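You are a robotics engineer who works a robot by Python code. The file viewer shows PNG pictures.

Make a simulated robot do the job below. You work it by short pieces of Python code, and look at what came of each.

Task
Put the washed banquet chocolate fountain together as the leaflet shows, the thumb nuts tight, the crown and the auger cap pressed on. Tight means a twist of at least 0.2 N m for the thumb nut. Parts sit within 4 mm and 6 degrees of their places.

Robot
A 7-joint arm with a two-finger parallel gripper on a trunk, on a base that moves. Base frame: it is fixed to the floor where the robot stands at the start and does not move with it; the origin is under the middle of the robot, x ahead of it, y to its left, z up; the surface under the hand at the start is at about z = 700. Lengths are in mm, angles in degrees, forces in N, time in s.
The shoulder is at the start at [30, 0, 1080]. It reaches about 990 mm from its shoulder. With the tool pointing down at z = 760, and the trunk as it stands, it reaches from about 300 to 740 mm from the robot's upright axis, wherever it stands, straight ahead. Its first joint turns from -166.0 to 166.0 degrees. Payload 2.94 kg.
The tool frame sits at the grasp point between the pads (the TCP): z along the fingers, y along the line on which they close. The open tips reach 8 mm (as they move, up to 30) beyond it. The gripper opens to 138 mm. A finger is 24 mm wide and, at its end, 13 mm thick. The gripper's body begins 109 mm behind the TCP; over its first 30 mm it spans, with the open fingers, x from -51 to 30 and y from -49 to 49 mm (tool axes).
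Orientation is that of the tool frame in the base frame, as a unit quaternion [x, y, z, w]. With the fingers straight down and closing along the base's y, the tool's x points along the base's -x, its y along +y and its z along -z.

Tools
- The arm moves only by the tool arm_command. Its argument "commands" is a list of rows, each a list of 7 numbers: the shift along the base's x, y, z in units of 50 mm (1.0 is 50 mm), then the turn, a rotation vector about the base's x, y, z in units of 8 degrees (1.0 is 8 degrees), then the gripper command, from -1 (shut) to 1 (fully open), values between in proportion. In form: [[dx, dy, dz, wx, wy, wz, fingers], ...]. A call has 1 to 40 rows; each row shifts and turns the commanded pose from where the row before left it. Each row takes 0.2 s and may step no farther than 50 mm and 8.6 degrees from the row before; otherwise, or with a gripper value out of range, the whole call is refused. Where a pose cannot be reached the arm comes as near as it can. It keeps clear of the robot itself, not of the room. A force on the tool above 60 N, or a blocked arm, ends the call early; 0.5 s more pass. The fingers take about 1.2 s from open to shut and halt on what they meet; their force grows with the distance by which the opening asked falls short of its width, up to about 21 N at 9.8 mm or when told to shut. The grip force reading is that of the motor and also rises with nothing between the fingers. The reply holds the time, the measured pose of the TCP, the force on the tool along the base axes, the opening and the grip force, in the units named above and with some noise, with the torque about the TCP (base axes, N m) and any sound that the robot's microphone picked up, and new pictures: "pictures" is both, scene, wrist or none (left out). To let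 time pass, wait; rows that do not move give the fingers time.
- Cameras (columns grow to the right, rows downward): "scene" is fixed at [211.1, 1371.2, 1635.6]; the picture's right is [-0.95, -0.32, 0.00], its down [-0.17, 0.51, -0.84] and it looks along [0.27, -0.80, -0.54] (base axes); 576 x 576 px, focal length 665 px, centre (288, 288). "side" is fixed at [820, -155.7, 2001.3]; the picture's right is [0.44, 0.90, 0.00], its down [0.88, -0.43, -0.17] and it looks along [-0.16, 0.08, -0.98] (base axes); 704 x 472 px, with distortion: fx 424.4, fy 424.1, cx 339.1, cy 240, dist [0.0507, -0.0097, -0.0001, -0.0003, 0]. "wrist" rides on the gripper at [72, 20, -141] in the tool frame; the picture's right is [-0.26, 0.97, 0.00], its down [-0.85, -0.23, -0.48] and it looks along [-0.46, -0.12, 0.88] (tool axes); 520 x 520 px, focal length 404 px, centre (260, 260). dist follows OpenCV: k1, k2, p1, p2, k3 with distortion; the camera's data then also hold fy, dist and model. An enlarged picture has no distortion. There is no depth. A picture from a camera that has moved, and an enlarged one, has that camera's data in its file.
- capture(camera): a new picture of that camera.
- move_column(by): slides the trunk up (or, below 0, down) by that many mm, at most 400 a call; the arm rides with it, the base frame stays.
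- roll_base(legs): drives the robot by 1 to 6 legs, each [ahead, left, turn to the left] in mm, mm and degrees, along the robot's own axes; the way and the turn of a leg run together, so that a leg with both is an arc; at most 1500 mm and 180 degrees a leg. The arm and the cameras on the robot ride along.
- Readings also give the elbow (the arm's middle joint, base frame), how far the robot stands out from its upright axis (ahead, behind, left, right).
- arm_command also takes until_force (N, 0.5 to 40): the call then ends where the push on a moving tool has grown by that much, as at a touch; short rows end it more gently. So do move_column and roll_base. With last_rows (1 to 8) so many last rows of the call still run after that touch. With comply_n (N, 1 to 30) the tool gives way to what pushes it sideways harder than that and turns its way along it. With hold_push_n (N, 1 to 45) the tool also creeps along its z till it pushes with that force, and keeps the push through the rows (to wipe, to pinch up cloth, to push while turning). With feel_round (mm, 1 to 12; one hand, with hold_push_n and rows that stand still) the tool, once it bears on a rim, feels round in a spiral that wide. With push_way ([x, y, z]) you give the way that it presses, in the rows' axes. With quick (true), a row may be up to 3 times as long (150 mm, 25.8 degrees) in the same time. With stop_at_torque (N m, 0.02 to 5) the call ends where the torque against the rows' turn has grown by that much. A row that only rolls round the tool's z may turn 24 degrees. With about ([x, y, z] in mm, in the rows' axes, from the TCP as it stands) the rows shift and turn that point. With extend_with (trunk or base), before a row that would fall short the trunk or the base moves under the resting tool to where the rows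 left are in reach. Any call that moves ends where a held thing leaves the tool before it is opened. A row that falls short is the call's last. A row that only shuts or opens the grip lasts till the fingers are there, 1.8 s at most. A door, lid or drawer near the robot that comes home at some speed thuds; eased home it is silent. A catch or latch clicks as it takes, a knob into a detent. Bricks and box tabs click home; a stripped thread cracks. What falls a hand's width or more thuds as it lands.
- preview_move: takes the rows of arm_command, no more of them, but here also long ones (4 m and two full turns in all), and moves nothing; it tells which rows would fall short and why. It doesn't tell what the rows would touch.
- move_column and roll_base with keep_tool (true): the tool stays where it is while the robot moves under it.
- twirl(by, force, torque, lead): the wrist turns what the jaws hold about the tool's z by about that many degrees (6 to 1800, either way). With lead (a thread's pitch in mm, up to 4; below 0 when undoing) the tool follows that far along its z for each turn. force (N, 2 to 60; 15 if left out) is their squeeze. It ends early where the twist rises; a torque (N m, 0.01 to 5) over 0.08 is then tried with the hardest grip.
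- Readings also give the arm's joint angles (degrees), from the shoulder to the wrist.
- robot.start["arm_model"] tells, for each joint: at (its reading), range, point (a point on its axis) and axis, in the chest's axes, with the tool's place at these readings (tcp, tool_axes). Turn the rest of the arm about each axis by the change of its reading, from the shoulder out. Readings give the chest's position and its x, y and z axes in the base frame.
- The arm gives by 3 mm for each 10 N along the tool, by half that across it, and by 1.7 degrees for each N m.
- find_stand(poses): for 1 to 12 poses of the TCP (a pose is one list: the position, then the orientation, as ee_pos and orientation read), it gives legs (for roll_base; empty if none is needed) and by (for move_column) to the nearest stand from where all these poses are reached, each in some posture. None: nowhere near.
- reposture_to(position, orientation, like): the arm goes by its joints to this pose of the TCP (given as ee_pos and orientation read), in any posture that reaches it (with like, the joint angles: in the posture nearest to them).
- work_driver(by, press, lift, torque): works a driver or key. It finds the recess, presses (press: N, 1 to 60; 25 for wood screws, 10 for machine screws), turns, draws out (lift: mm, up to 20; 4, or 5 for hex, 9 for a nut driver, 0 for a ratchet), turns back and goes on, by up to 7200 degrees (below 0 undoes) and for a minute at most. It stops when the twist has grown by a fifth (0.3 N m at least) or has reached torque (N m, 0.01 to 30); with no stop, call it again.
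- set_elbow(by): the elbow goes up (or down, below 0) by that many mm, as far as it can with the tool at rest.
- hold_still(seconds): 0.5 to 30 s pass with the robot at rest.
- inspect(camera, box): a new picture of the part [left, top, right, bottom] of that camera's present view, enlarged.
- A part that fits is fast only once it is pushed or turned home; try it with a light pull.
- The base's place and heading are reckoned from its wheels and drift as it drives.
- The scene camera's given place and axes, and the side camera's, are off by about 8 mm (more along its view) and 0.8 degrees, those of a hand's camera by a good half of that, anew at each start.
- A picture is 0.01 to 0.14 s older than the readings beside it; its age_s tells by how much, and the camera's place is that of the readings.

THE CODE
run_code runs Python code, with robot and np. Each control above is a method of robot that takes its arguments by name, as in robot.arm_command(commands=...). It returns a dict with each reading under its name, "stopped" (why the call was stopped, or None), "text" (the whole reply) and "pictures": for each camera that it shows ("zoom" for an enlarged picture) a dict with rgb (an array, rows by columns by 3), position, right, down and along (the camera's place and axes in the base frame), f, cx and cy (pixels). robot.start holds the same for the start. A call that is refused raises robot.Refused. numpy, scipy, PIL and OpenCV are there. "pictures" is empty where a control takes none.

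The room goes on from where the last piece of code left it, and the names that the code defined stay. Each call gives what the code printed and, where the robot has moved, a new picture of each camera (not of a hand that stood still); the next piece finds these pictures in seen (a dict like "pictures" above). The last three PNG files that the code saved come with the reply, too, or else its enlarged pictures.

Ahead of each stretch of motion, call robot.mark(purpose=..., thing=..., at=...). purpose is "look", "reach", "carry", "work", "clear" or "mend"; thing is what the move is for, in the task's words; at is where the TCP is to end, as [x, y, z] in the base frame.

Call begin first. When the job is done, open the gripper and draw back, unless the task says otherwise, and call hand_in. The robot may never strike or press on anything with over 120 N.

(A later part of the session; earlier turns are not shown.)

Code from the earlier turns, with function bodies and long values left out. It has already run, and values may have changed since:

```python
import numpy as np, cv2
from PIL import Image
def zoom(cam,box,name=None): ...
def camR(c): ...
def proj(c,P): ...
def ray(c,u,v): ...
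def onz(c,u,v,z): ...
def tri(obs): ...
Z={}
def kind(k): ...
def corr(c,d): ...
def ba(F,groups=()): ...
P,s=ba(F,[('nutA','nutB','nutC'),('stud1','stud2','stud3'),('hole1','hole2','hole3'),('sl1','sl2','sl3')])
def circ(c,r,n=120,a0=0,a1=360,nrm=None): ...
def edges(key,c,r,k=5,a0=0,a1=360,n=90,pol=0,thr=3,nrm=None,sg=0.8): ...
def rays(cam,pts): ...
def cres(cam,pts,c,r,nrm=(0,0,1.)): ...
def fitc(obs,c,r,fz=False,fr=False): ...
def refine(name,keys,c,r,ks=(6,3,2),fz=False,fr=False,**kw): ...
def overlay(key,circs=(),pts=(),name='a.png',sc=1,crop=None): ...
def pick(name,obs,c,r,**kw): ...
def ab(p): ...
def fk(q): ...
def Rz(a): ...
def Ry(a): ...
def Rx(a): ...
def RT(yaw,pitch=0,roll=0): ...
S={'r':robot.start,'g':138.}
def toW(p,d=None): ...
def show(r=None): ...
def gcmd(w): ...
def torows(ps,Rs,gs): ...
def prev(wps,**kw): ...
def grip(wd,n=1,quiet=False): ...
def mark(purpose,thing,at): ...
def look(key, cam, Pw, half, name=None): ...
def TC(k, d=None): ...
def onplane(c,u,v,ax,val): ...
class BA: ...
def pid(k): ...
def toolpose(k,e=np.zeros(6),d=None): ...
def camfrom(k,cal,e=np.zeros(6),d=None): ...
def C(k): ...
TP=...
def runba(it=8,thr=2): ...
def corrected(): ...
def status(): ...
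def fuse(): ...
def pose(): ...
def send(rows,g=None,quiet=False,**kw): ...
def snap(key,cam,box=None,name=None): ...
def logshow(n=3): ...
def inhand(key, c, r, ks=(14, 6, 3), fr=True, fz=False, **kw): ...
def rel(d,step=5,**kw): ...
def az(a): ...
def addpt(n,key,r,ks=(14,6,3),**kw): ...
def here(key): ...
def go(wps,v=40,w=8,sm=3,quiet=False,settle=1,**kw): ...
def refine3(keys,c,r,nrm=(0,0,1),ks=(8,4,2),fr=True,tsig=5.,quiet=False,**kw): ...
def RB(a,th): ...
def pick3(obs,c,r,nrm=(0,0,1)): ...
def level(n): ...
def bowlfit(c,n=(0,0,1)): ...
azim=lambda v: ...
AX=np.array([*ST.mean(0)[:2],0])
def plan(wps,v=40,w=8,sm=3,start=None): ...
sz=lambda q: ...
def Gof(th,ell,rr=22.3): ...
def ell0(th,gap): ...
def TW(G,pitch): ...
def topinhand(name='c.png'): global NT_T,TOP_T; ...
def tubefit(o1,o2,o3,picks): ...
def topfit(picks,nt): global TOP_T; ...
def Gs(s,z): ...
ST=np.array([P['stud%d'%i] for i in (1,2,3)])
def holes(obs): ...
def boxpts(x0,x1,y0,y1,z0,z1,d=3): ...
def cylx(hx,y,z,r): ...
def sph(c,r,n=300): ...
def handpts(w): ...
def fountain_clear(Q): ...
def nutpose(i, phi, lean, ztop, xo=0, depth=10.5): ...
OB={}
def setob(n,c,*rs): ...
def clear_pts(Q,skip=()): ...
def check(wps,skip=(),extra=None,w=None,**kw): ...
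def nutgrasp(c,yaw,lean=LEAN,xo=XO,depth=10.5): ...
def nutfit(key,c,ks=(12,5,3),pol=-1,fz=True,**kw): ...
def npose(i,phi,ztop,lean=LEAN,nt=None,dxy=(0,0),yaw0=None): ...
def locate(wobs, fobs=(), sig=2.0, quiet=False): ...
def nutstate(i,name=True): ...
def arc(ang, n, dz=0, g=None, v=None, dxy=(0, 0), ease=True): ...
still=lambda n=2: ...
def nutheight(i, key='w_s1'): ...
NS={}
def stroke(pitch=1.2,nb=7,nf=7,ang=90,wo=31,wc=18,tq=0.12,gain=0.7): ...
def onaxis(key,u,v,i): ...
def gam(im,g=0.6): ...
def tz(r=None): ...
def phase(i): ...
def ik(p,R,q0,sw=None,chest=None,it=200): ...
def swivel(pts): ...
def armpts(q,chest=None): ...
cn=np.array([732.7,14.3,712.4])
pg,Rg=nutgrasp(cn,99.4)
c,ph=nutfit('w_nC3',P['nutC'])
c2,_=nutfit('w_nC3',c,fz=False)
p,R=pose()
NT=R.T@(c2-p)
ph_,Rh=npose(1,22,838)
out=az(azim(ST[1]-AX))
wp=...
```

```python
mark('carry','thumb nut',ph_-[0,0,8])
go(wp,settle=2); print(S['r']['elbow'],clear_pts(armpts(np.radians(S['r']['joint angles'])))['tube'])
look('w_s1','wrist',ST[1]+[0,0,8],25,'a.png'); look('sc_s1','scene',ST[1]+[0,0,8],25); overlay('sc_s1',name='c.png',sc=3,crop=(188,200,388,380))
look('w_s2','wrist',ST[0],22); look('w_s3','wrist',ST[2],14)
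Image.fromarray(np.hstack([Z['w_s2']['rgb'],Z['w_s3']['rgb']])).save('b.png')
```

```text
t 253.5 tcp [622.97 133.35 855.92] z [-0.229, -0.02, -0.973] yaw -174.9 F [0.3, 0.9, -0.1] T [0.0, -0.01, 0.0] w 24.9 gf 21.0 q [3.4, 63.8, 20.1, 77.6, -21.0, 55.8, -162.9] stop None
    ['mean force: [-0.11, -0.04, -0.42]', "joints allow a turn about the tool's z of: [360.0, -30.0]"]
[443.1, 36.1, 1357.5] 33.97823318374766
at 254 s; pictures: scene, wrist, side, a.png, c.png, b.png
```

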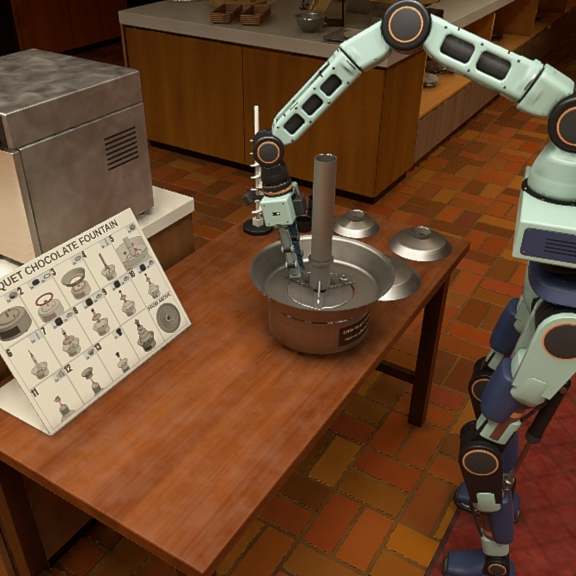

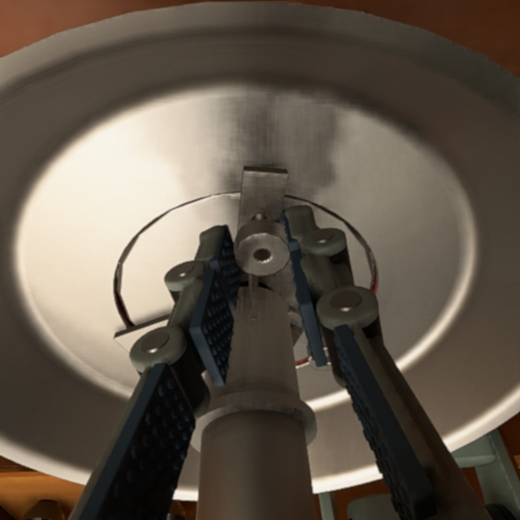

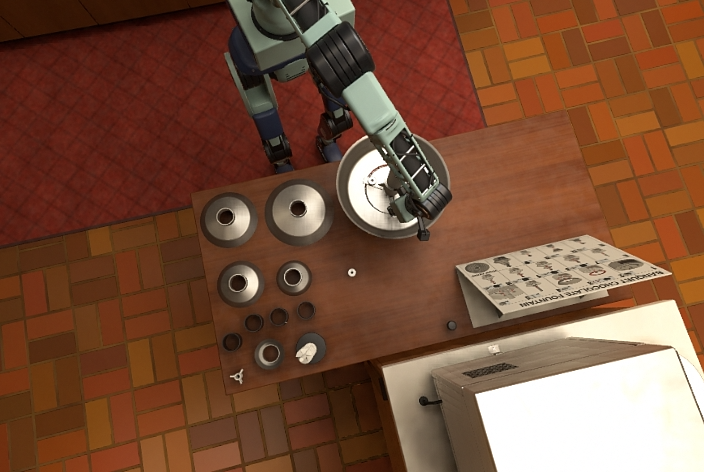

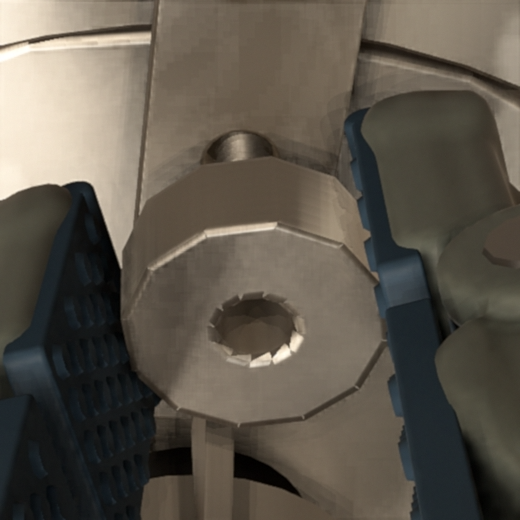

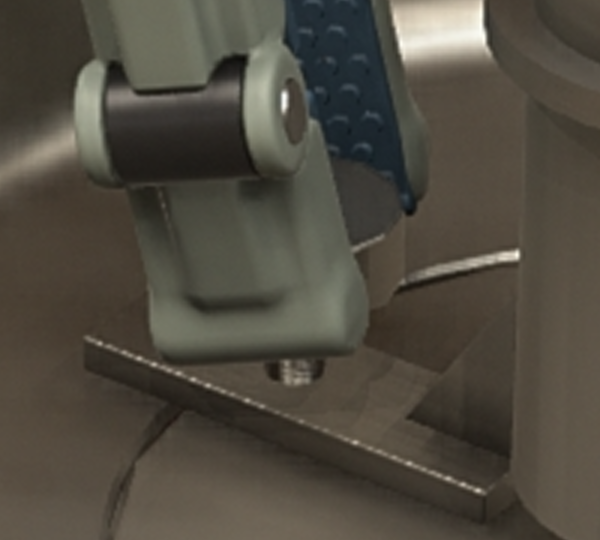

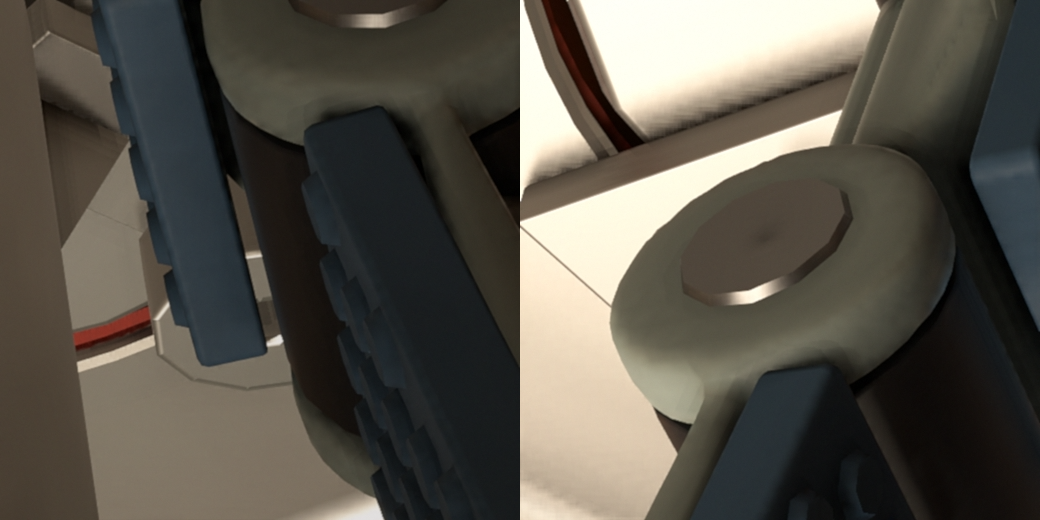

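```python
FC={}
for n,(a,b_) in {'f2a':((365,411),(85,265)),'f1a':((180,201),None),'f1b':((191,163),(499,291)),'f2b':((403,406),(85,265)),'f3a':((472,120),(301,457)),'f3b':((496,149),(247,455))}.items():
    FC[n]=onz(C('si_c5'),*a,812.1)
    if b_ is not None: print(n,FC[n],tri([(C('si_c5'),*a),(C('sc_c5'),*b_)]))
look('w_f2','wrist',(FC['f2a']+FC['f2b'])/2,22); look('w_f3','wrist',(FC['f3a']+FC['f3b'])/2,22)
Image.fromarray(np.hstack([overlay('w_f2',pts=[FC['f2a'],FC['f2b']],circs=[([*ST[1][:2],812.1],3)],name=None),overlay('w_f3',pts=[FC['f3a'],FC['f3b']],name=None)])).save('a.png')
```

```text
f2a [637.36 116.13 812.1 ] (array([641.83, 120.05, 804.07]), array([6.1, 6.1]))
f1b [488.99  96.58 812.1 ] (array([489.22,  96.89, 811.25]), array([0.5, 0.5]))
f2b [643.17 133.77 812.1 ] (array([643.27, 133.98, 811.53]), array([0.2, 0.2]))
f3a [529.58 231.1  812.1 ] (array([529.08, 230.84, 812.34]), array([0.6, 0.6]))
f3b [547.97 234.76 812.1 ] (array([547.59, 234.88, 811.5 ]), array([0.3, 0.3]))
at 254 s; pictures: a.png
```

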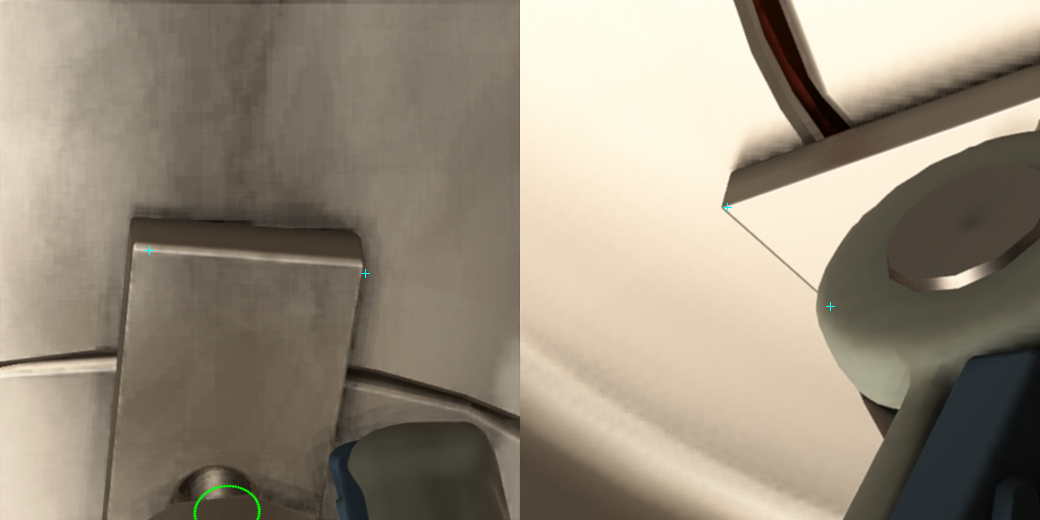

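```python
ZF=811.6
def pinD(w,sx,sy): return np.array([sx*TP['pinD50'][0],sy*(w/2+TP['pinD50'][1]-24.8),TP['pinD50'][2]+0.2+np.sqrt(69**2-(w/2+14.5-34)**2)-69])
f2mid=AX+az(azim(ST[1]-AX))*85.3+[0,0,ZF]
p,R=locate([('w_s1',np.r_[ST[1][:2],ZF],240,161),('w_f2',np.array([643.27,133.98,ZF]),134,247),('w_f3',np.array([547.7,234.9,ZF]),203,207)],[('sc_s1',pinD(24.9,-1,-1),285.3,237)])
c,ph=nutfit('w_s1',p+R@NT,ks=(8,5,3),pol=0,fz=True); print('in tool',R.T@(c-p),'nut-stud',c-ST[1])
overlay('sc_s1',[(c,11.7),(c-[0,0,10.1],12.2),(np.r_[ST[1][:2],ZF],3)],name='c.png',sc=3,crop=(188,200,388,380)); overlay('w_s1',[(c,11.7),(np.r_[ST[1][:2],ZF],3),(np.r_[c[:2],ZF],3)],name='a.png',sc=2,crop=(130,100,400,370))
```

```text
pose error [-0.5  -0.8   0.2  -0.18  0.05 -0.25] res [ 1.17  4.32 -0.11 -3.16 -0.53 -0.61  0.62 -1.44] sd [0.15 0.11 0.24]
nut [614.71 132.04 836.94] flats at 26.1 r 11.53 med 0.039 150
in tool [-3.15 -0.19 20.46] nut-stud [-0.39  0.08 18.5 ]
at 254 s; pictures: c.png, a.png
```

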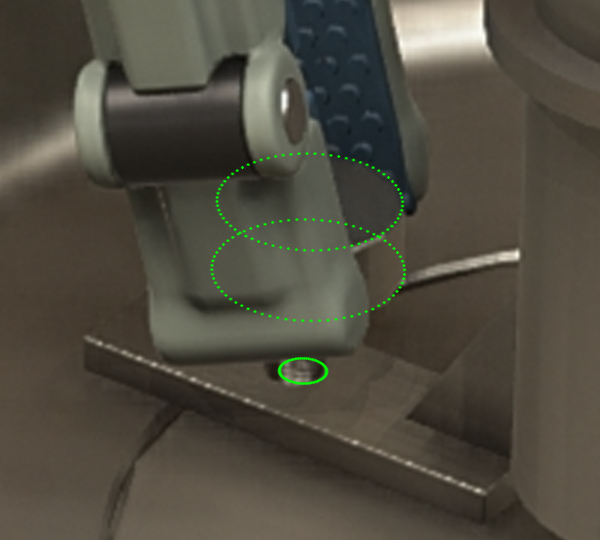

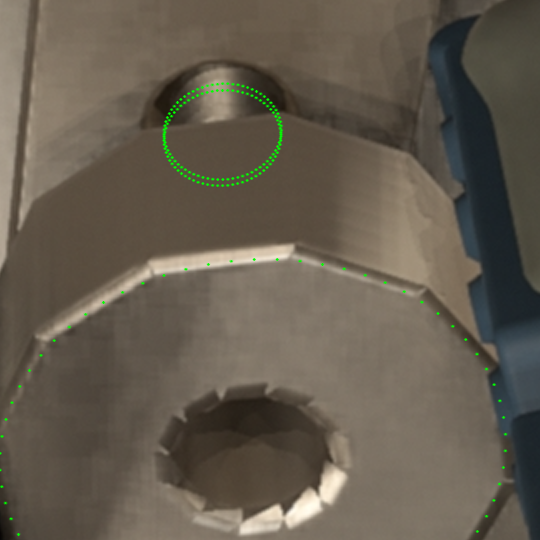

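```python
NT=R.T@(c-p)
rel([0.4,-0.1,-4],step=4,quiet=True)
r=rel([0,0,-8],step=1.5,until_force=3)
look('w_s1','wrist',ST[1]+[0,0,6],25,'a.png'); p,R=pose(); c,ph=nutfit('w_s1',p+R@NT,ks=(8,5,3),pol=0,fz=True); print(R.T@(c-p),c-ST[1])
if r['stopped']:
    mark('work','thumb nut',p)
    rel([0,0,-1.5],step=2,quiet=True)
    rows,_=arc(-69,10,dz=-0.4); r=send(rows+still(2),stop_at_torque=0.15)
    r=send([[0,0,2.5/50,0,0,0,gcmd(S['g'])]]+still(3))
    look('w_s1','wrist',ST[1]+[0,0,6],25,'b.png'); look('sc_s1','scene',ST[1]+[0,0,8],25); overlay('sc_s1',name='c.png',sc=3,crop=(188,200,388,380))
```

```text
t 255.7 tcp [622.83 133.22 849.81] z [-0.231, -0.018, -0.973] yaw -174.9 F [-0.9, -1.0, 0.3] T [0.03, 0.03, 0.01] w 24.9 gf 20.8 q [3.3, 64.7, 20.1, 77.1, -21.2, 55.5, -162.9] stop stopped in row 5: the force on the tool changed by as much as was asked; the commanded pose now lies on the row's line, as far along as the tool got
    ["joints allow a turn about the tool's z of: [360.0, -30.0]", "stopped in row 5: the force on the tool changed by as much as was asked; the commanded pose now lies on the row's line, as far along as the tool got"]
nut [615.03 132.7  830.64] flats at 26.0 r 11.55 med 0.035 140
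[-3.15 -0.13 20.46] [-0.06  0.75 12.2 ]
t 258.5 tcp [619.15 125.11 849.2 ] z [-0.093, 0.21, -0.973] yaw 115.8 F [1.6, 1.0, 2.7] T [0.04, 0.01, -0.03] w 24.9 gf 21.1 q [7.3, 58.3, 13.7, 90.0, 0.9, 37.7, -116.1] stop None
    ['mean force: [1.41, 0.95, 2.39]', "joints allow a turn about the tool's z of: [330.0, -100.0]"]
t 259.4 tcp [619.11 125.86 849.39] z [-0.094, 0.209, -0.973] yaw 116.0 F [-0.1, 0.6, -2.1] T [0.0, -0.01, -0.02] w 24.9 gf 21.2 q [7.2, 58.3, 13.7, 90.0, 0.9, 37.8, -116.2] stop None
    ['mean force: [0.8, 0.43, -2.41]', "joints allow a turn about the tool's z of: [330.0, -100.0]"]
at 259 s; pictures: scene, wrist, side, a.png, b.png, c.png
```

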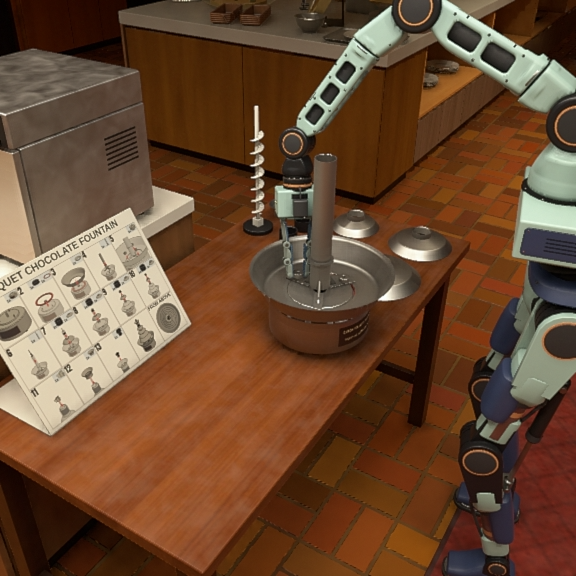

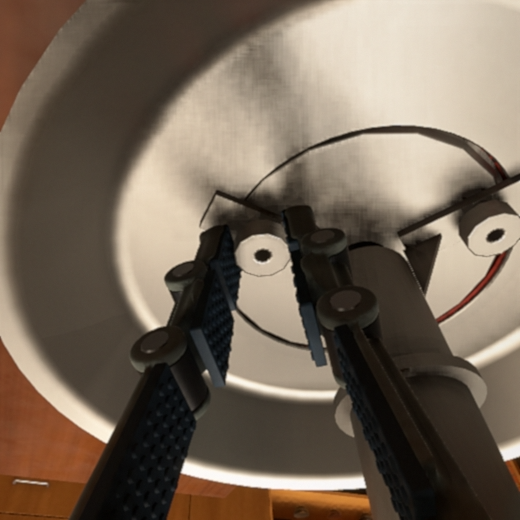

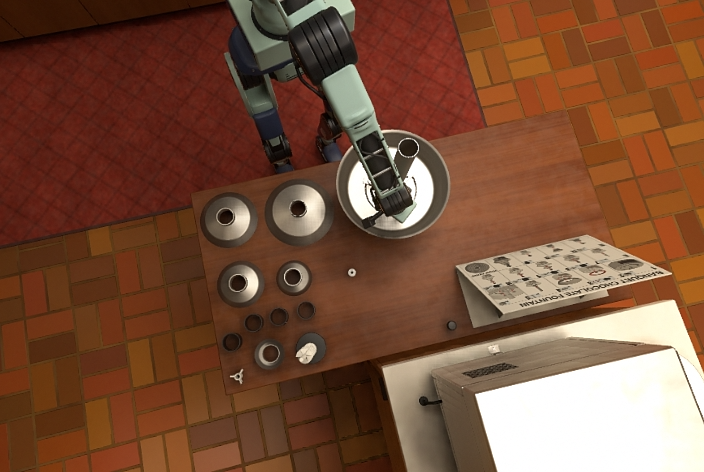

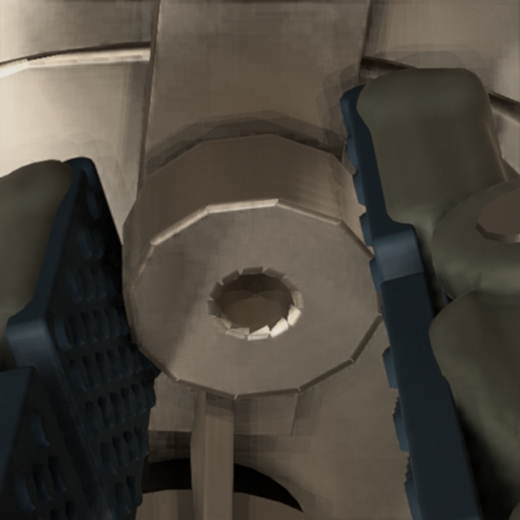

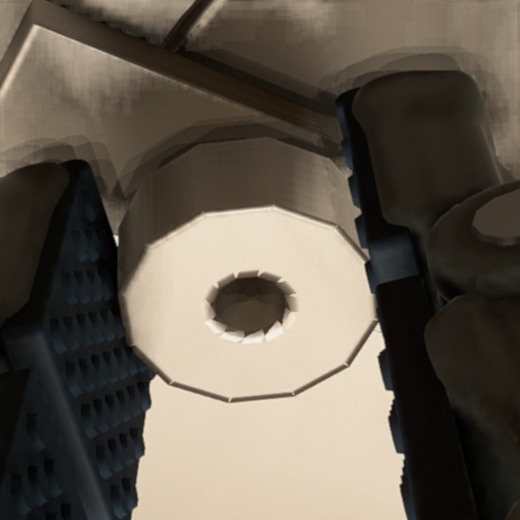

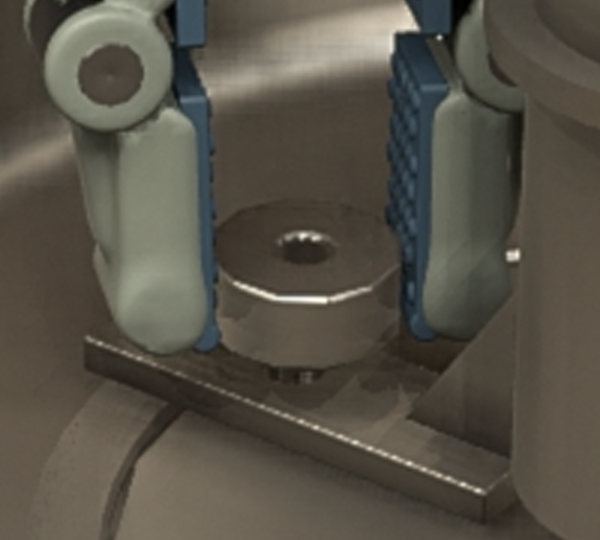

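```python
look('w_n1','wrist',ST[0]+[0,0,0],22,'a.png')
rel([0,0,-1.3],step=3,quiet=True)
def stroke(pitch=1.05,nb=7,nf=7,ang=90,wo=31,wc=16,tq=0.12):
    p,R=pose(); ez=float(np.clip((NS['z']-p[2])*0.6,-1.5,1.5)); exy=np.clip(NS['F'][:2]*0.07,-.5,.5)
    back,v=arc(ang,nb,dz=ez,dxy=exy,g=wo,v=NS['v']); q=lambda n:({'quick':True} if ang/(n-.9)>8.5 else {})
    r0=send([[0]*6+[gcmd(wo)]]+back,wo,quiet=True,**q(nb))
    if r0['stopped'] or np.linalg.norm(r0['contact_force'])>6: show(); r0['stopped']=r0['stopped'] or 'touch'; return r0
    dz=pitch*ang/360; fw,_=arc(-ang,nf,dz=-dz,g=wc,v=v)
    r1=send([[0]*6+[gcmd(wc)]],wc,quiet=True)
    r=send(fw,wc,quiet=True,stop_at_torque=tq,**q(nf))
    NS['F']=np.array(r1['contact_force'])+np.array(r['contact_force'])
    if not r['stopped']: NS['z']-=dz
    NS['n']+=1
    print(NS['n'],'t',r['time'],'ez %.1f'%ez,'| grip F',r1['contact_force'],'w',r1['gripper_width'],'| end F',r['contact_force'],'twist %.2f'%tz(),'w',r['gripper_width'],'z %.1f'%pose()[0][2],'q',r0['joint angles'][6],r['joint angles'][4:],r['stopped'] or '')
    return r
pf,Rf=pose(); NS.update(z=pf[2],v=Rf@NT,n=1,F=np.zeros(3))
for k in range(12):
    r=stroke(ang=69,nb=6,nf=6)
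    if r['stopped'] or tz()>0.1: break
print(S['r']['elbow'],clear_pts(armpts(np.radians(S['r']['joint angles'])))['tube'])
look('w_s1','wrist',ST[1]+[0,0,6],25,'b.png'); look('sc_s1','scene',ST[1]+[0,0,8],25); overlay('sc_s1',name='c.png',sc=3,crop=(188,200,388,380))
```

```text
2 t 264.6 ez 0.0 | grip F [0.2, -0.9, 0.9] w 24.7 | end F [1.2, 0.2, -0.2] twist -0.03 w 23.1 z 849.1 q -162.3 [1.3, 38.1, -116.6] 
3 t 269.0 ez -0.1 | grip F [0.3, 0.1, 0.8] w 25.2 | end F [0.3, -0.1, -0.2] twist -0.01 w 25.2 z 848.8 q -162.7 [1.5, 37.9, -116.4] 
4 t 273.2 ez -0.0 | grip F [-0.6, 0.9, 0.7] w 23.8 | end F [1.1, 0.5, 0.2] twist 0.03 w 23.0 z 848.2 q -162.7 [0.3, 38.2, -115.9] 
5 t 277.7 ez 0.2 | grip F [0.3, 0.8, -0.1] w 24.8 | end F [2.0, 0.8, 1.2] twist -0.00 w 24.8 z 848.5 q -162.0 [0.3, 37.8, -115.6] 
6 t 282.8 ez -0.1 | grip F [-0.3, 1.1, 0.0] w 23.8 | end F [0.2, 1.9, 0.2] twist 0.01 w 23.4 z 848.4 q -162.0 [1.2, 37.8, -116.5] 
7 t 287.3 ez -0.2 | grip F [0.6, 0.3, 0.1] w 25.1 | end F [1.8, 0.2, 0.0] twist 0.00 w 25.1 z 848.6 q -161.6 [-0.3, 38.2, -115.7] 
8 t 291.7 ez -0.4 | grip F [0.2, 0.0, 0.3] w 23.6 | end F [1.5, 1.9, 0.5] twist -0.02 w 23.1 z 847.6 q -161.8 [-0.3, 37.7, -115.2] 
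9 t 296.0 ez 0.1 | grip F [-0.6, 0.3, -0.2] w 25.2 | end F [1.1, 1.2, 0.5] twist -0.01 w 25.2 z 848.1 q -161.8 [0.2, 38.0, -115.8] 
10 t 300.9 ez -0.4 | grip F [0.1, -1.4, -0.3] w 23.7 | end F [0.6, -1.6, 1.1] twist -0.01 w 23.3 z 847.4 q -161.5 [-1.0, 38.0, -114.8] 
11 t 305.5 ez -0.0 | grip F [-1.3, -1.6, -0.7] w 25.2 | end F [-1.7, -1.2, -0.4] twist 0.01 w 25.2 z 847.3 q -161.7 [0.0, 38.3, -115.5] 
12 t 309.9 ez -0.1 | grip F [0.6, -1.9, -0.4] w 23.3 | end F [-0.7, -2.7, -0.2] twist 0.02 w 23.3 z 847.4 q -161.2 [-0.9, 38.1, -114.6] 
13 t 314.3 ez -0.3 | grip F [-0.3, -0.3, -0.3] w 25.3 | end F [-0.1, -1.1, 0.9] twist -0.00 w 25.3 z 847.4 q -161.6 [-1.7, 38.3, -114.4] 
[425.7, 6.3, 1382.2] 44.67906267467117
at 314 s; pictures: scene, wrist, side, a.png, b.png, c.png
```

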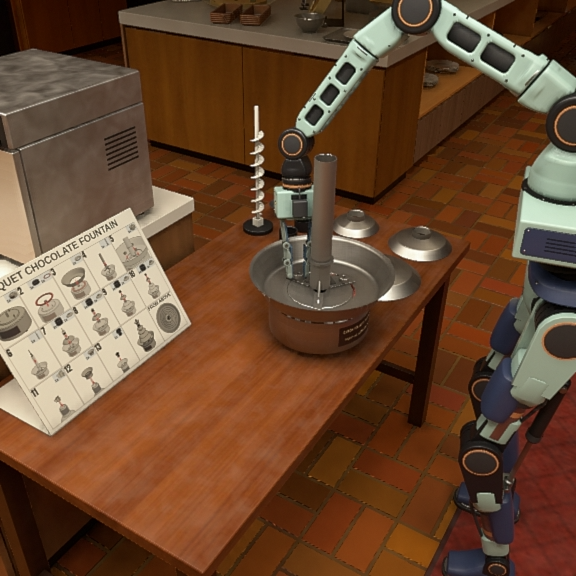

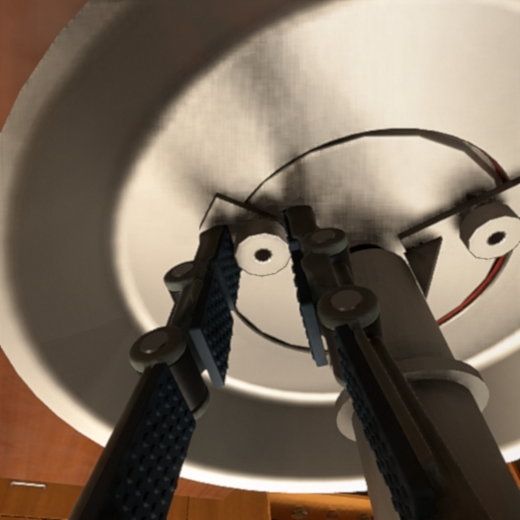

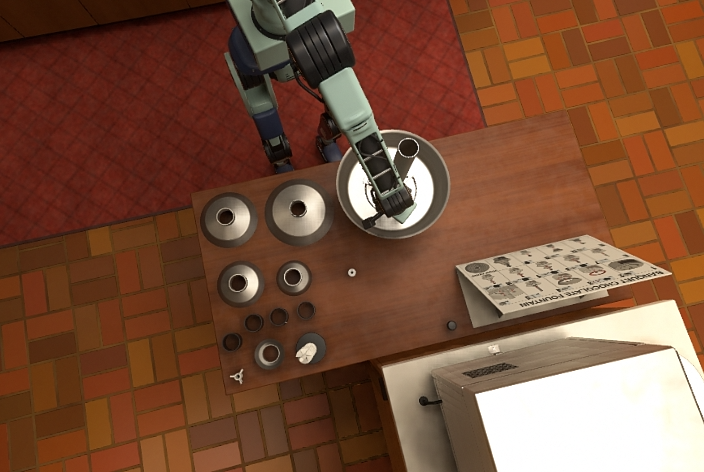

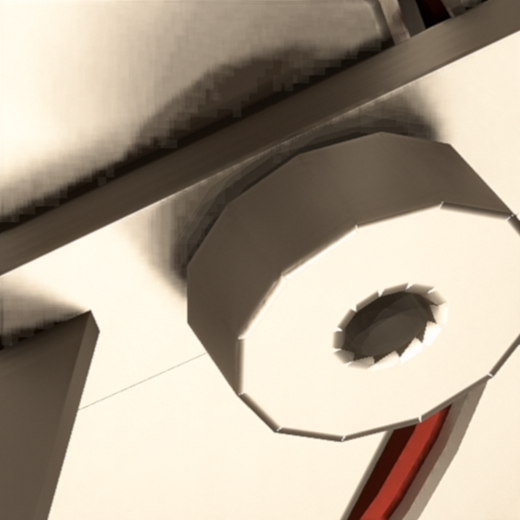

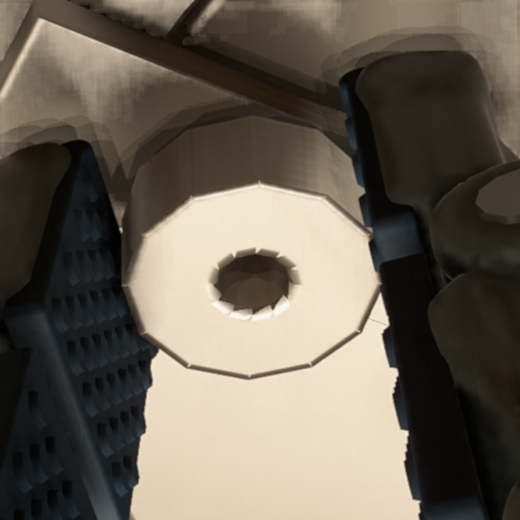

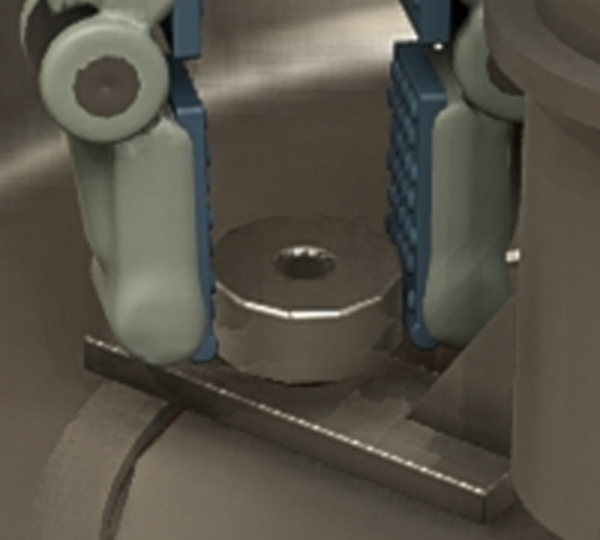

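```python
for k in range(10):
    r=stroke(ang=69,nb=6,nf=6 if k<3 else 10,tq=0.12)
    if r['stopped'] or tz()>0.09: break
look('w_s1','wrist',ST[1]+[0,0,6],25,'b.png'); look('sc_s1','scene',ST[1]+[0,0,8],25); overlay('sc_s1',name='c.png',sc=3,crop=(188,200,388,380)); show()
```

```text
14 t 318.7 ez -0.4 | grip F [0.4, -0.3, 0.2] w 23.6 | end F [2.0, 0.4, -0.2] twist 0.03 w 23.3 z 846.9 q -161.6 [-2.6, 37.7, -113.8] 
15 t 323.3 ez -0.2 | grip F [-0.6, -0.9, 0.3] w 25.5 | end F [1.0, -0.7, -0.5] twist -0.01 w 25.5 z 847.3 q -161.0 [-1.2, 37.7, -114.5] 
16 t 327.4 ez -0.6 | grip F [-0.7, 0.3, 1.0] w 23.7 | end F [0.7, -3.4, 0.6] twist 0.02 w 23.2 z 847.1 q -160.7 [-2.2, 38.3, -113.9] 
17 t 332.5 ez -0.6 | grip F [0.4, 0.3, -0.2] w 25.2 | end F [0.7, -0.3, 1.4] twist 0.00 w 25.2 z 847.1 q -161.1 [-3.1, 37.8, -113.7] 
18 t 337.9 ez -0.7 | grip F [-1.0, 1.2, 0.7] w 23.8 | end F [-1.5, 0.2, -0.7] twist -0.02 w 23.2 z 845.3 q -160.7 [-1.8, 38.0, -114.4] 
19 t 343.0 ez 0.3 | grip F [-0.2, 0.8, 0.6] w 25.0 | end F [-0.3, -0.3, 0.5] twist -0.05 w 25.0 z 845.7 q -160.6 [-2.7, 38.2, -114.0] 
20 t 348.9 ez -0.1 | grip F [-1.7, 0.8, 0.3] w 23.8 | end F [-0.7, 2.8, -2.9] twist 0.01 w 23.2 z 844.9 q -160.1 [-3.4, 38.0, -113.2] 
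21 t 354.6 ez 0.3 | grip F [-0.1, 1.3, 1.1] w 25.0 | end F [1.4, 1.0, 0.2] twist 0.02 w 25.0 z 845.6 q -160.4 [-4.2, 37.8, -112.7] 
22 t 359.3 ez -0.3 | grip F [0.3, -0.4, 0.4] w 23.6 | end F [0.6, 0.5, 0.1] twist -0.08 w 23.4 z 845.7 q -160.2 [-12.8, 46.8, -129.4] stopped in row 7: the torque grew by the amount asked; the commanded pose is now the measured one
t 359.3 tcp [621.35 126.56 845.72] z [-0.177, 0.143, -0.974] yaw 141.3 F [0.6, 0.5, 0.1] T [-0.08, 0.03, -0.09] w 23.4 gf 13.6 q [9.0, 62.5, 20.3, 83.2, -12.8, 46.8, -129.4] stop stopped in row 7: the torque grew by the amount asked; the commanded pose is now the measured one
    ["joints allow a turn about the tool's z of: [350.0, -70.0]", 'stopped in row 7: the torque grew by the amount asked; the commanded pose is now the measured one']
at 359 s; pictures: scene, wrist, side, b.png, c.png
```

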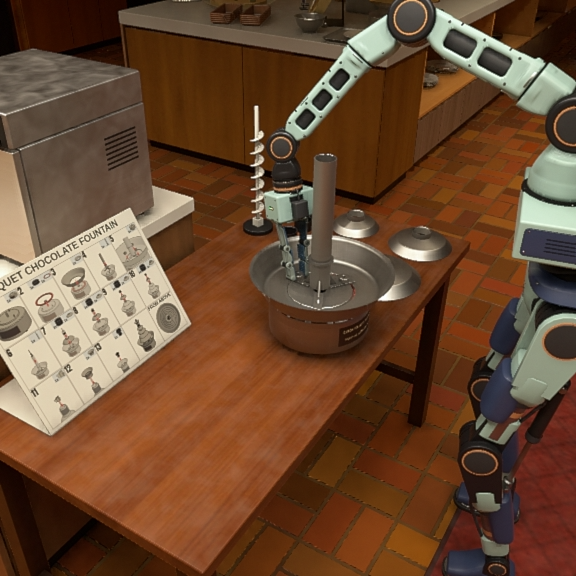

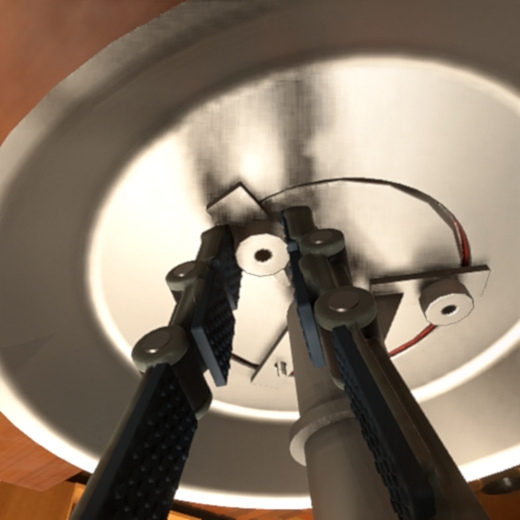

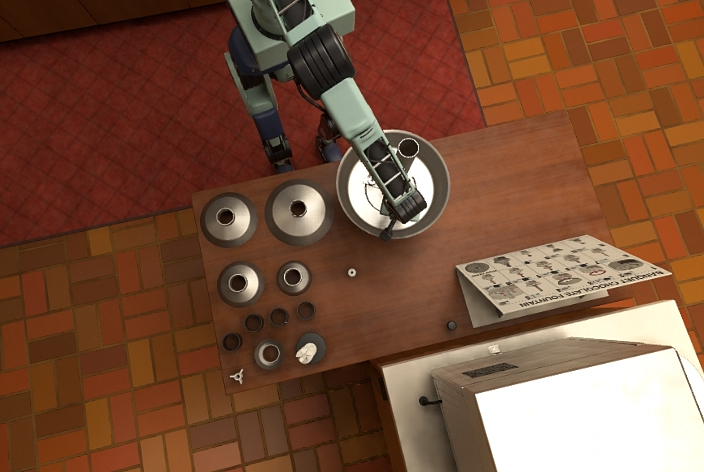

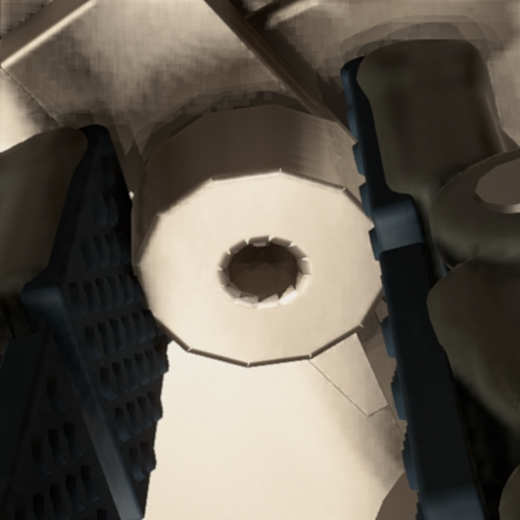

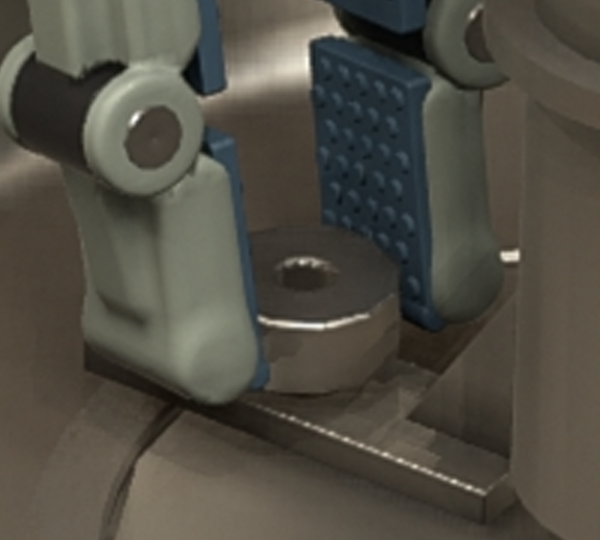

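```python
def tighten(i,back=45,maxturn=68,goal=0.275):
    if back:
        rows,v=arc(back,7,g=31); send([[0]*6+[gcmd(31)]]+rows+[[0]*6+[gcmd(31)]],31,quiet=True)
    grip(11,quiet=True); ph0=phase(i); done=0; print('w',S['r']['gripper_width'])
    for step in (24,8,6,6,6,6,6,6):
        if done+step>maxturn: break
        rows,_=arc(-step,int(np.ceil(step/4)),g=11,ease=False); r=send(rows+still(2),quiet=True,stop_at_torque=0.33); done+=step
        t=tz(); ph=phase(i); print('  turned',done,'twist %.2f'%t,'nut moved %.1f (mod 30)'%((ph0-ph)%30),'w',r['gripper_width'],r['mean force'] if 'mean force' in r else '',r['stopped'] or '')
        slip=((ph0-ph)%30)<0.5*step and step<20; ph0=ph
        if r['stopped'] or t>goal or slip: break
tighten(1); show()
```

```text
nut [615.81 131.85 826.19] flats at 14.2 r 11.45 med 0.041 146
w 23.3
nut [615.64 131.96 826.  ] flats at 21.6 r 11.58 med 0.031 121
  turned 24 twist 0.18 nut moved 22.6 (mod 30) w 23.3 [-1.26, 1.78, 0.21] 
nut [615.94 132.1  826.07] flats at 16.2 r 11.78 med 0.106 121
  turned 32 twist 0.21 nut moved 5.3 (mod 30) w 23.3 [-1.8, 2.14, -0.51] 
nut [616.19 132.18 825.78] flats at 9.6 r 11.81 med 0.087 113
  turned 38 twist 0.26 nut moved 6.7 (mod 30) w 23.3 [-1.32, 1.95, 0.29] 
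nut [616.08 131.57 825.61] flats at 2.2 r 11.55 med 0.037 148
  turned 44 twist 0.17 nut moved 7.3 (mod 30) w 23.7 [-0.94, -0.28, -0.68] 
nut [615.55 132.44 826.1 ] flats at 9.9 r 11.64 med 0.117 126
  turned 50 twist 0.20 nut moved 22.3 (mod 30) w 23.7 [-1.1, -1.13, -3.16] 
nut [615.52 132.53 825.89] flats at 23.7 r 11.80 med 0.086 136
  turned 56 twist 0.21 nut moved 16.2 (mod 30) w 23.8 [-1.17, -1.2, -0.2] 
nut [615.67 131.77 825.8 ] flats at 23.4 r 11.80 med 0.091 137
  turned 62 twist 0.19 nut moved 0.4 (mod 30) w 24.5 [-1.11, -0.07, -0.12] 
t 372.0 tcp [620.29 124.89 845.  ] z [-0.125, 0.189, -0.974] yaw 124.8 F [-1.7, -0.2, 1.1] T [0.02, -0.06, 0.2] w 24.5 gf 20.7 q [10.4, 60.6, 19.4, 87.5, -8.9, 41.0, -117.3] stop None
    ['mean force: [-1.11, -0.07, -0.12]', "joints allow a turn about the tool's z of: [340.0, -90.0]"]
at 372 s; pictures: scene, wrist, side, 745_zoom.png, 749_zoom.png, 753_zoom.png
```

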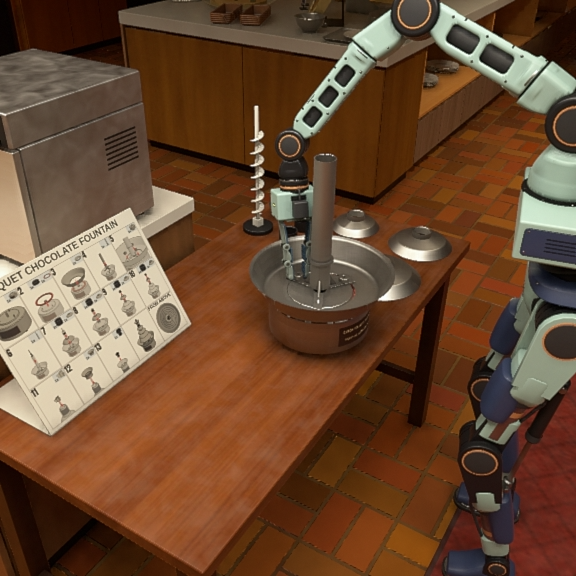

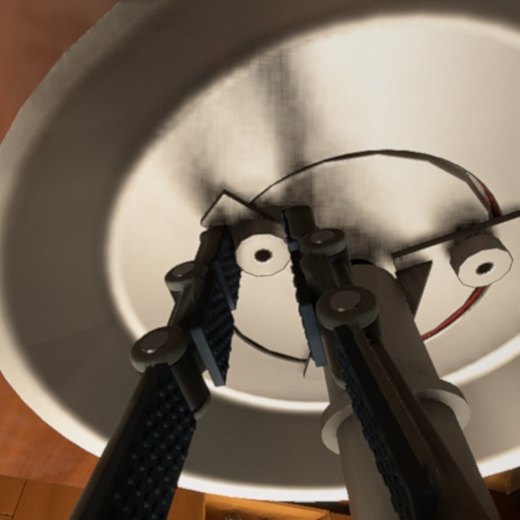

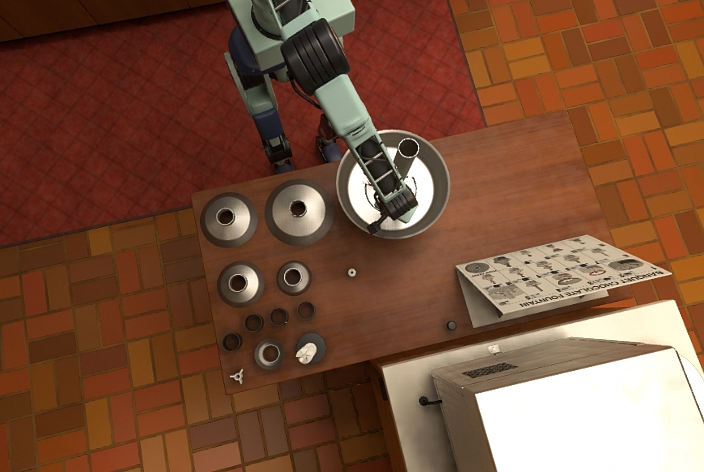

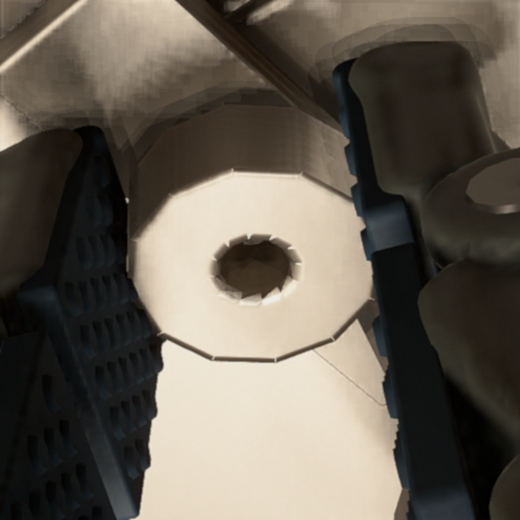

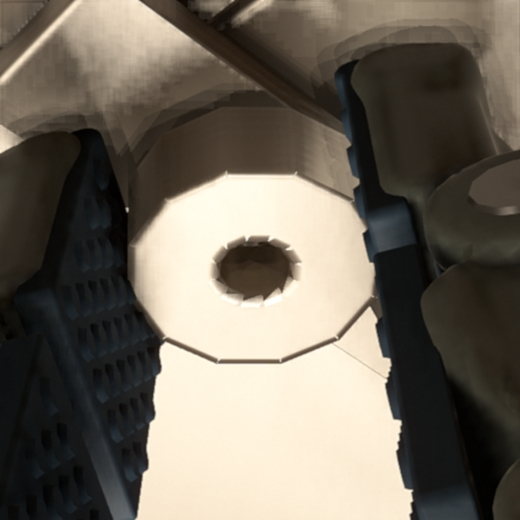

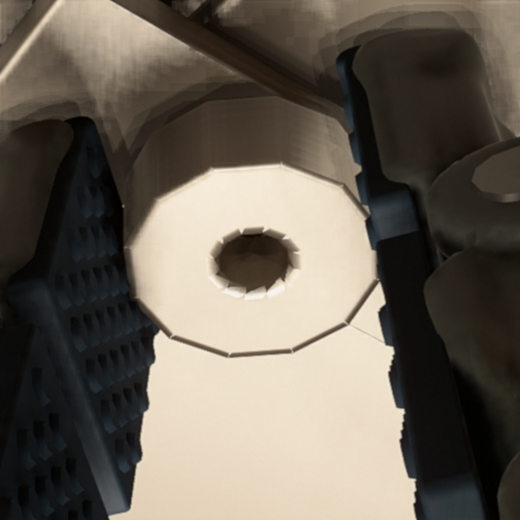

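```python
KNOWN=('time','ee_pos','orientation','contact_force','torque','gripper_width','grip_force','joint angles','elbow','trunk travel left (down, up)','robot x, y, heading','stands out','chest position','chest axes','mean force',"joints allow a turn about the tool's z of")
def show(r=None):
    r=r or S['r']; p,R=pose()
    print('t',r['time'],'tcp',p,'z',R[:,2].round(3).tolist(),'yaw %.1f'%np.degrees(np.arctan2(-R[0,1],R[1,1])),'F',r['contact_force'],r.get('mean force',''),'T',r['torque'],'w',r['gripper_width'],'gf',r['grip_force'],'q',r['joint angles'])
def send(rows,g=None,quiet=False,**kw):
    for i in range(0,len(rows),40):
        r=robot.arm_command(commands=rows[i:i+40],pictures='none',**kw); S['r']=r
        ex=[l for l in r['text'].split('\n') if l.split(':')[0] not in KNOWN]
        if ex: print('   >>',ex)
        if r['stopped']: break
    if g is not None: S['g']=g
    if not quiet: show()
    return r
p,R=pose(); out=az(azim(ST[1]-AX))
mark('clear','thumb nut',p-R[:,2]*70+out*25)
grip(33,quiet=True)
pg,Rg=nutgrasp(P['nutB']+[0,0,0.6],39.6)
wp=[(p-R[:,2]*25+out*5,None,33,15),(p-R[:,2]*80+out*30,None,33,30),(pg-Rg[:,2]*195+[15,25,0],RT(70,13),33,40),(pg-Rg[:,2]*30,Rg,33,30)]
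check(wp+[(pg,None,None)],skip=('nutB',))
mark('reach','thumb nut',pg)
go(wp,settle=2)
look('w_nB2','wrist',P['nutB'],20); c,ph=nutfit('w_nB2',P['nutB']); c2,_=nutfit('w_nB2',c,fz=False); print(P['nutB'])
look('sc_n2','scene',AX+[0,0,825],70,'c.png')
```

```text
19 rows [(3.8, 'table', 'tip', 18), (13.7, 'base', 'tip', 0), (17.5, 'tube', 'box', 0), (30.9, 'bowl', 'tip', 4)] | every row is in reach
t 377.7 tcp [708.62 -63.43 762.36] z [0.173, 0.146, -0.974] yaw 39.8 F [0.8, 0.4, -0.6] [0.05, -0.36, -0.31] T [-0.06, 0.0, 0.03] w 32.7 gf 0.0 q [17.5, 72.3, 4.2, 74.2, 15.4, 27.0, -69.7]
nut [720.96 -54.24 711.76] flats at 9.7 r 11.56 med 0.038 167
nut [720.82 -54.33 711.98] flats at 9.6 r 11.60 med 0.036 163
[719.79 -54.77 711.76]
at 378 s; pictures: scene, wrist, side, c.png
```

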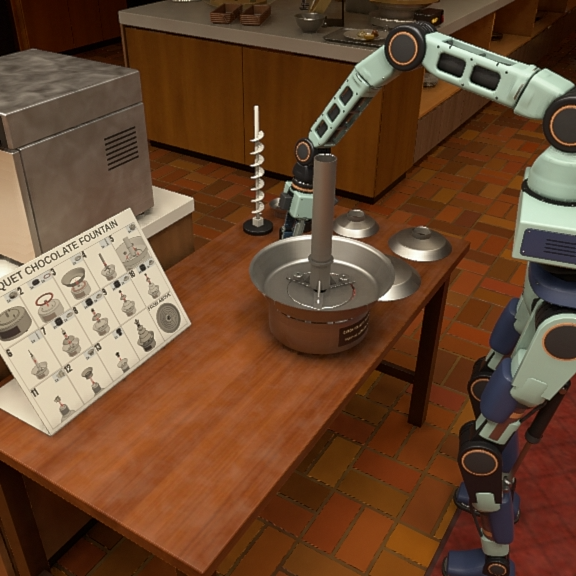

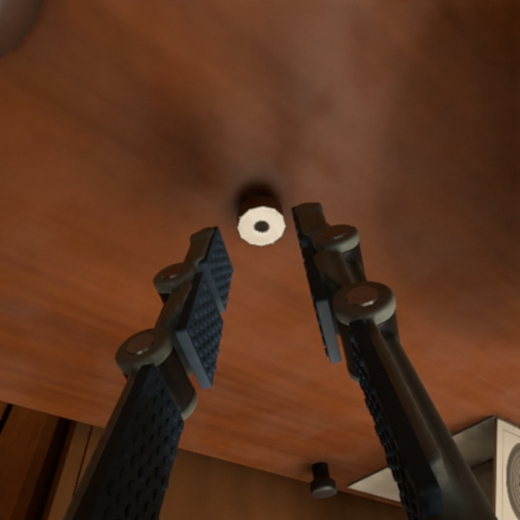

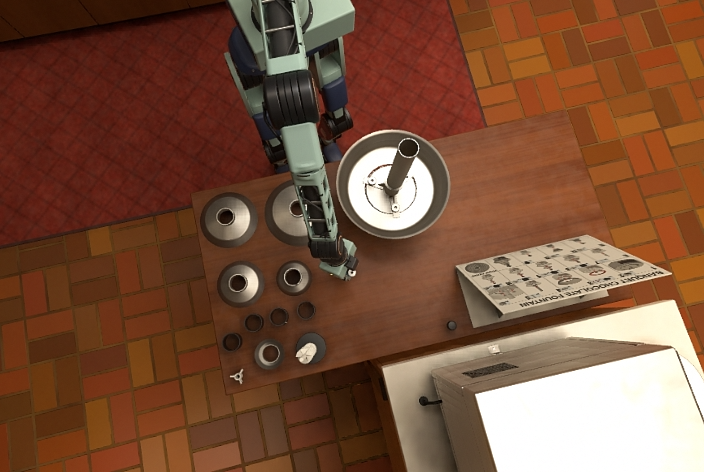

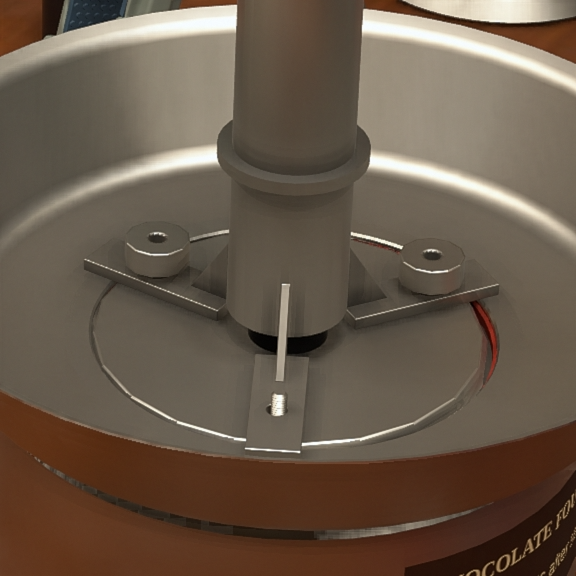

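```python
cn=np.array([720.7,-54.4,712.2]); pg,Rg=nutgrasp(cn,39.6)
go([(pg-Rg[:,2]*6,Rg,33,15),(pg,Rg,33,5)],sm=2,settle=2,quiet=True)
grip(13)
look('w_nB3','wrist',cn,20); c,ph=nutfit('w_nB3',P['nutB']); c2,_=nutfit('w_nB3',c,fz=False)
p,R=pose(); print(R.T@(c-p),R.T@(c2-p)); NT=R.T@(c2-p)
del OB['nutB']
ph_,Rh=npose(2,45,838); out=az(azim(ST[2]-AX))
wp=[(p+[-5,-3,60],None,None,25),([655,-45,925],RT(45,13),None,40),(AX+az(-110)*115+[0,0,925],RT(35,13),None,40),(AX+az(-160)*100+[0,0,922],RT(5,13),None,35),(AX+az(150)*100+[0,0,918],RT(-22,13),None,35),(ph_+out*28+[0,0,50],Rh,None,30),(ph_+out*5+[0,0,12],Rh,None,15),(ph_,None,None,8)]
check(wp,w=24,extra=sph(NT+[1.3,0,6],14,60))
for sw in (-40,-20,0,20):
    q=np.radians(S['r']['joint angles']); o=[]
    for w_ in wp[1:]+[npose(2,0,826),npose(2,-45,826)]:
        Rw=w_[1] if w_[1] is not None else Rh
        q,e=ik(w_[0],Rw,q,sw); o.append((round(np.degrees(q[5])),round(np.degrees(q[6])),round(clear_pts(armpts(q))['tube'])))
    print(sw,o)
print(swivel(fk(np.radians(S['r']['joint angles']))[2]))
```

```text
t 379.6 tcp [713.28 -59.76 732.33] z [0.172, 0.145, -0.974] yaw 39.8 F [0.3, 0.1, -0.1] [-0.12, -0.08, 0.32] T [-0.03, -0.02, 0.0] w 25.3 gf 20.9 q [16.9, 77.0, 4.2, 69.8, 15.1, 26.7, -69.2]
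nut [720.07 -54.22 711.76] flats at 9.6 r 11.54 med 0.022 149
nut [720.12 -54.19 711.68] flats at 9.6 r 11.60 med 0.022 152
[-3.9  -0.12 22.01] [-3.94 -0.13 22.11]
27 rows [(-0.2, 'table', 'held', 0), (11.1, 'base', 'held', 26), (14.8, 'tube', 'link', 25), (22.6, 'bowl', 'held', 8)] | every row is in reach
-40 [(40, -27, 197), (31, 26, 149), (39, 93, 132), (48, 125, 113), (51, 124, 86), (49, 127, 52), (48, 127, 44), (55, 158, 37), (50, 172, 29)]
-20 [(32, -48, 192), (14, 5, 145), (21, 98, 133), (30, 122, 122), (35, 116, 96), (32, 122, 61), (31, 123, 53), (41, 149, 51), (47, 172, 33)]
0 [(33, -77, 186), (12, -83, 139), (-2, -46, 134), (-14, -80, 130), (-22, -87, 104), (-18, -81, 70), (-16, -79, 62), (-31, -52, 60), (-43, -21, 43)]
20 [(41, -97, 175), (29, -109, 131), (17, -83, 132), (-9, -110, 134), (-20, -100, 109), (-14, -102, 76), (-12, -102, 68), (-29, -59, 63), (-42, -20, 44)]
-4.403752570586448
at 380 s; pictures: scene, wrist, side, 769_zoom.png
```

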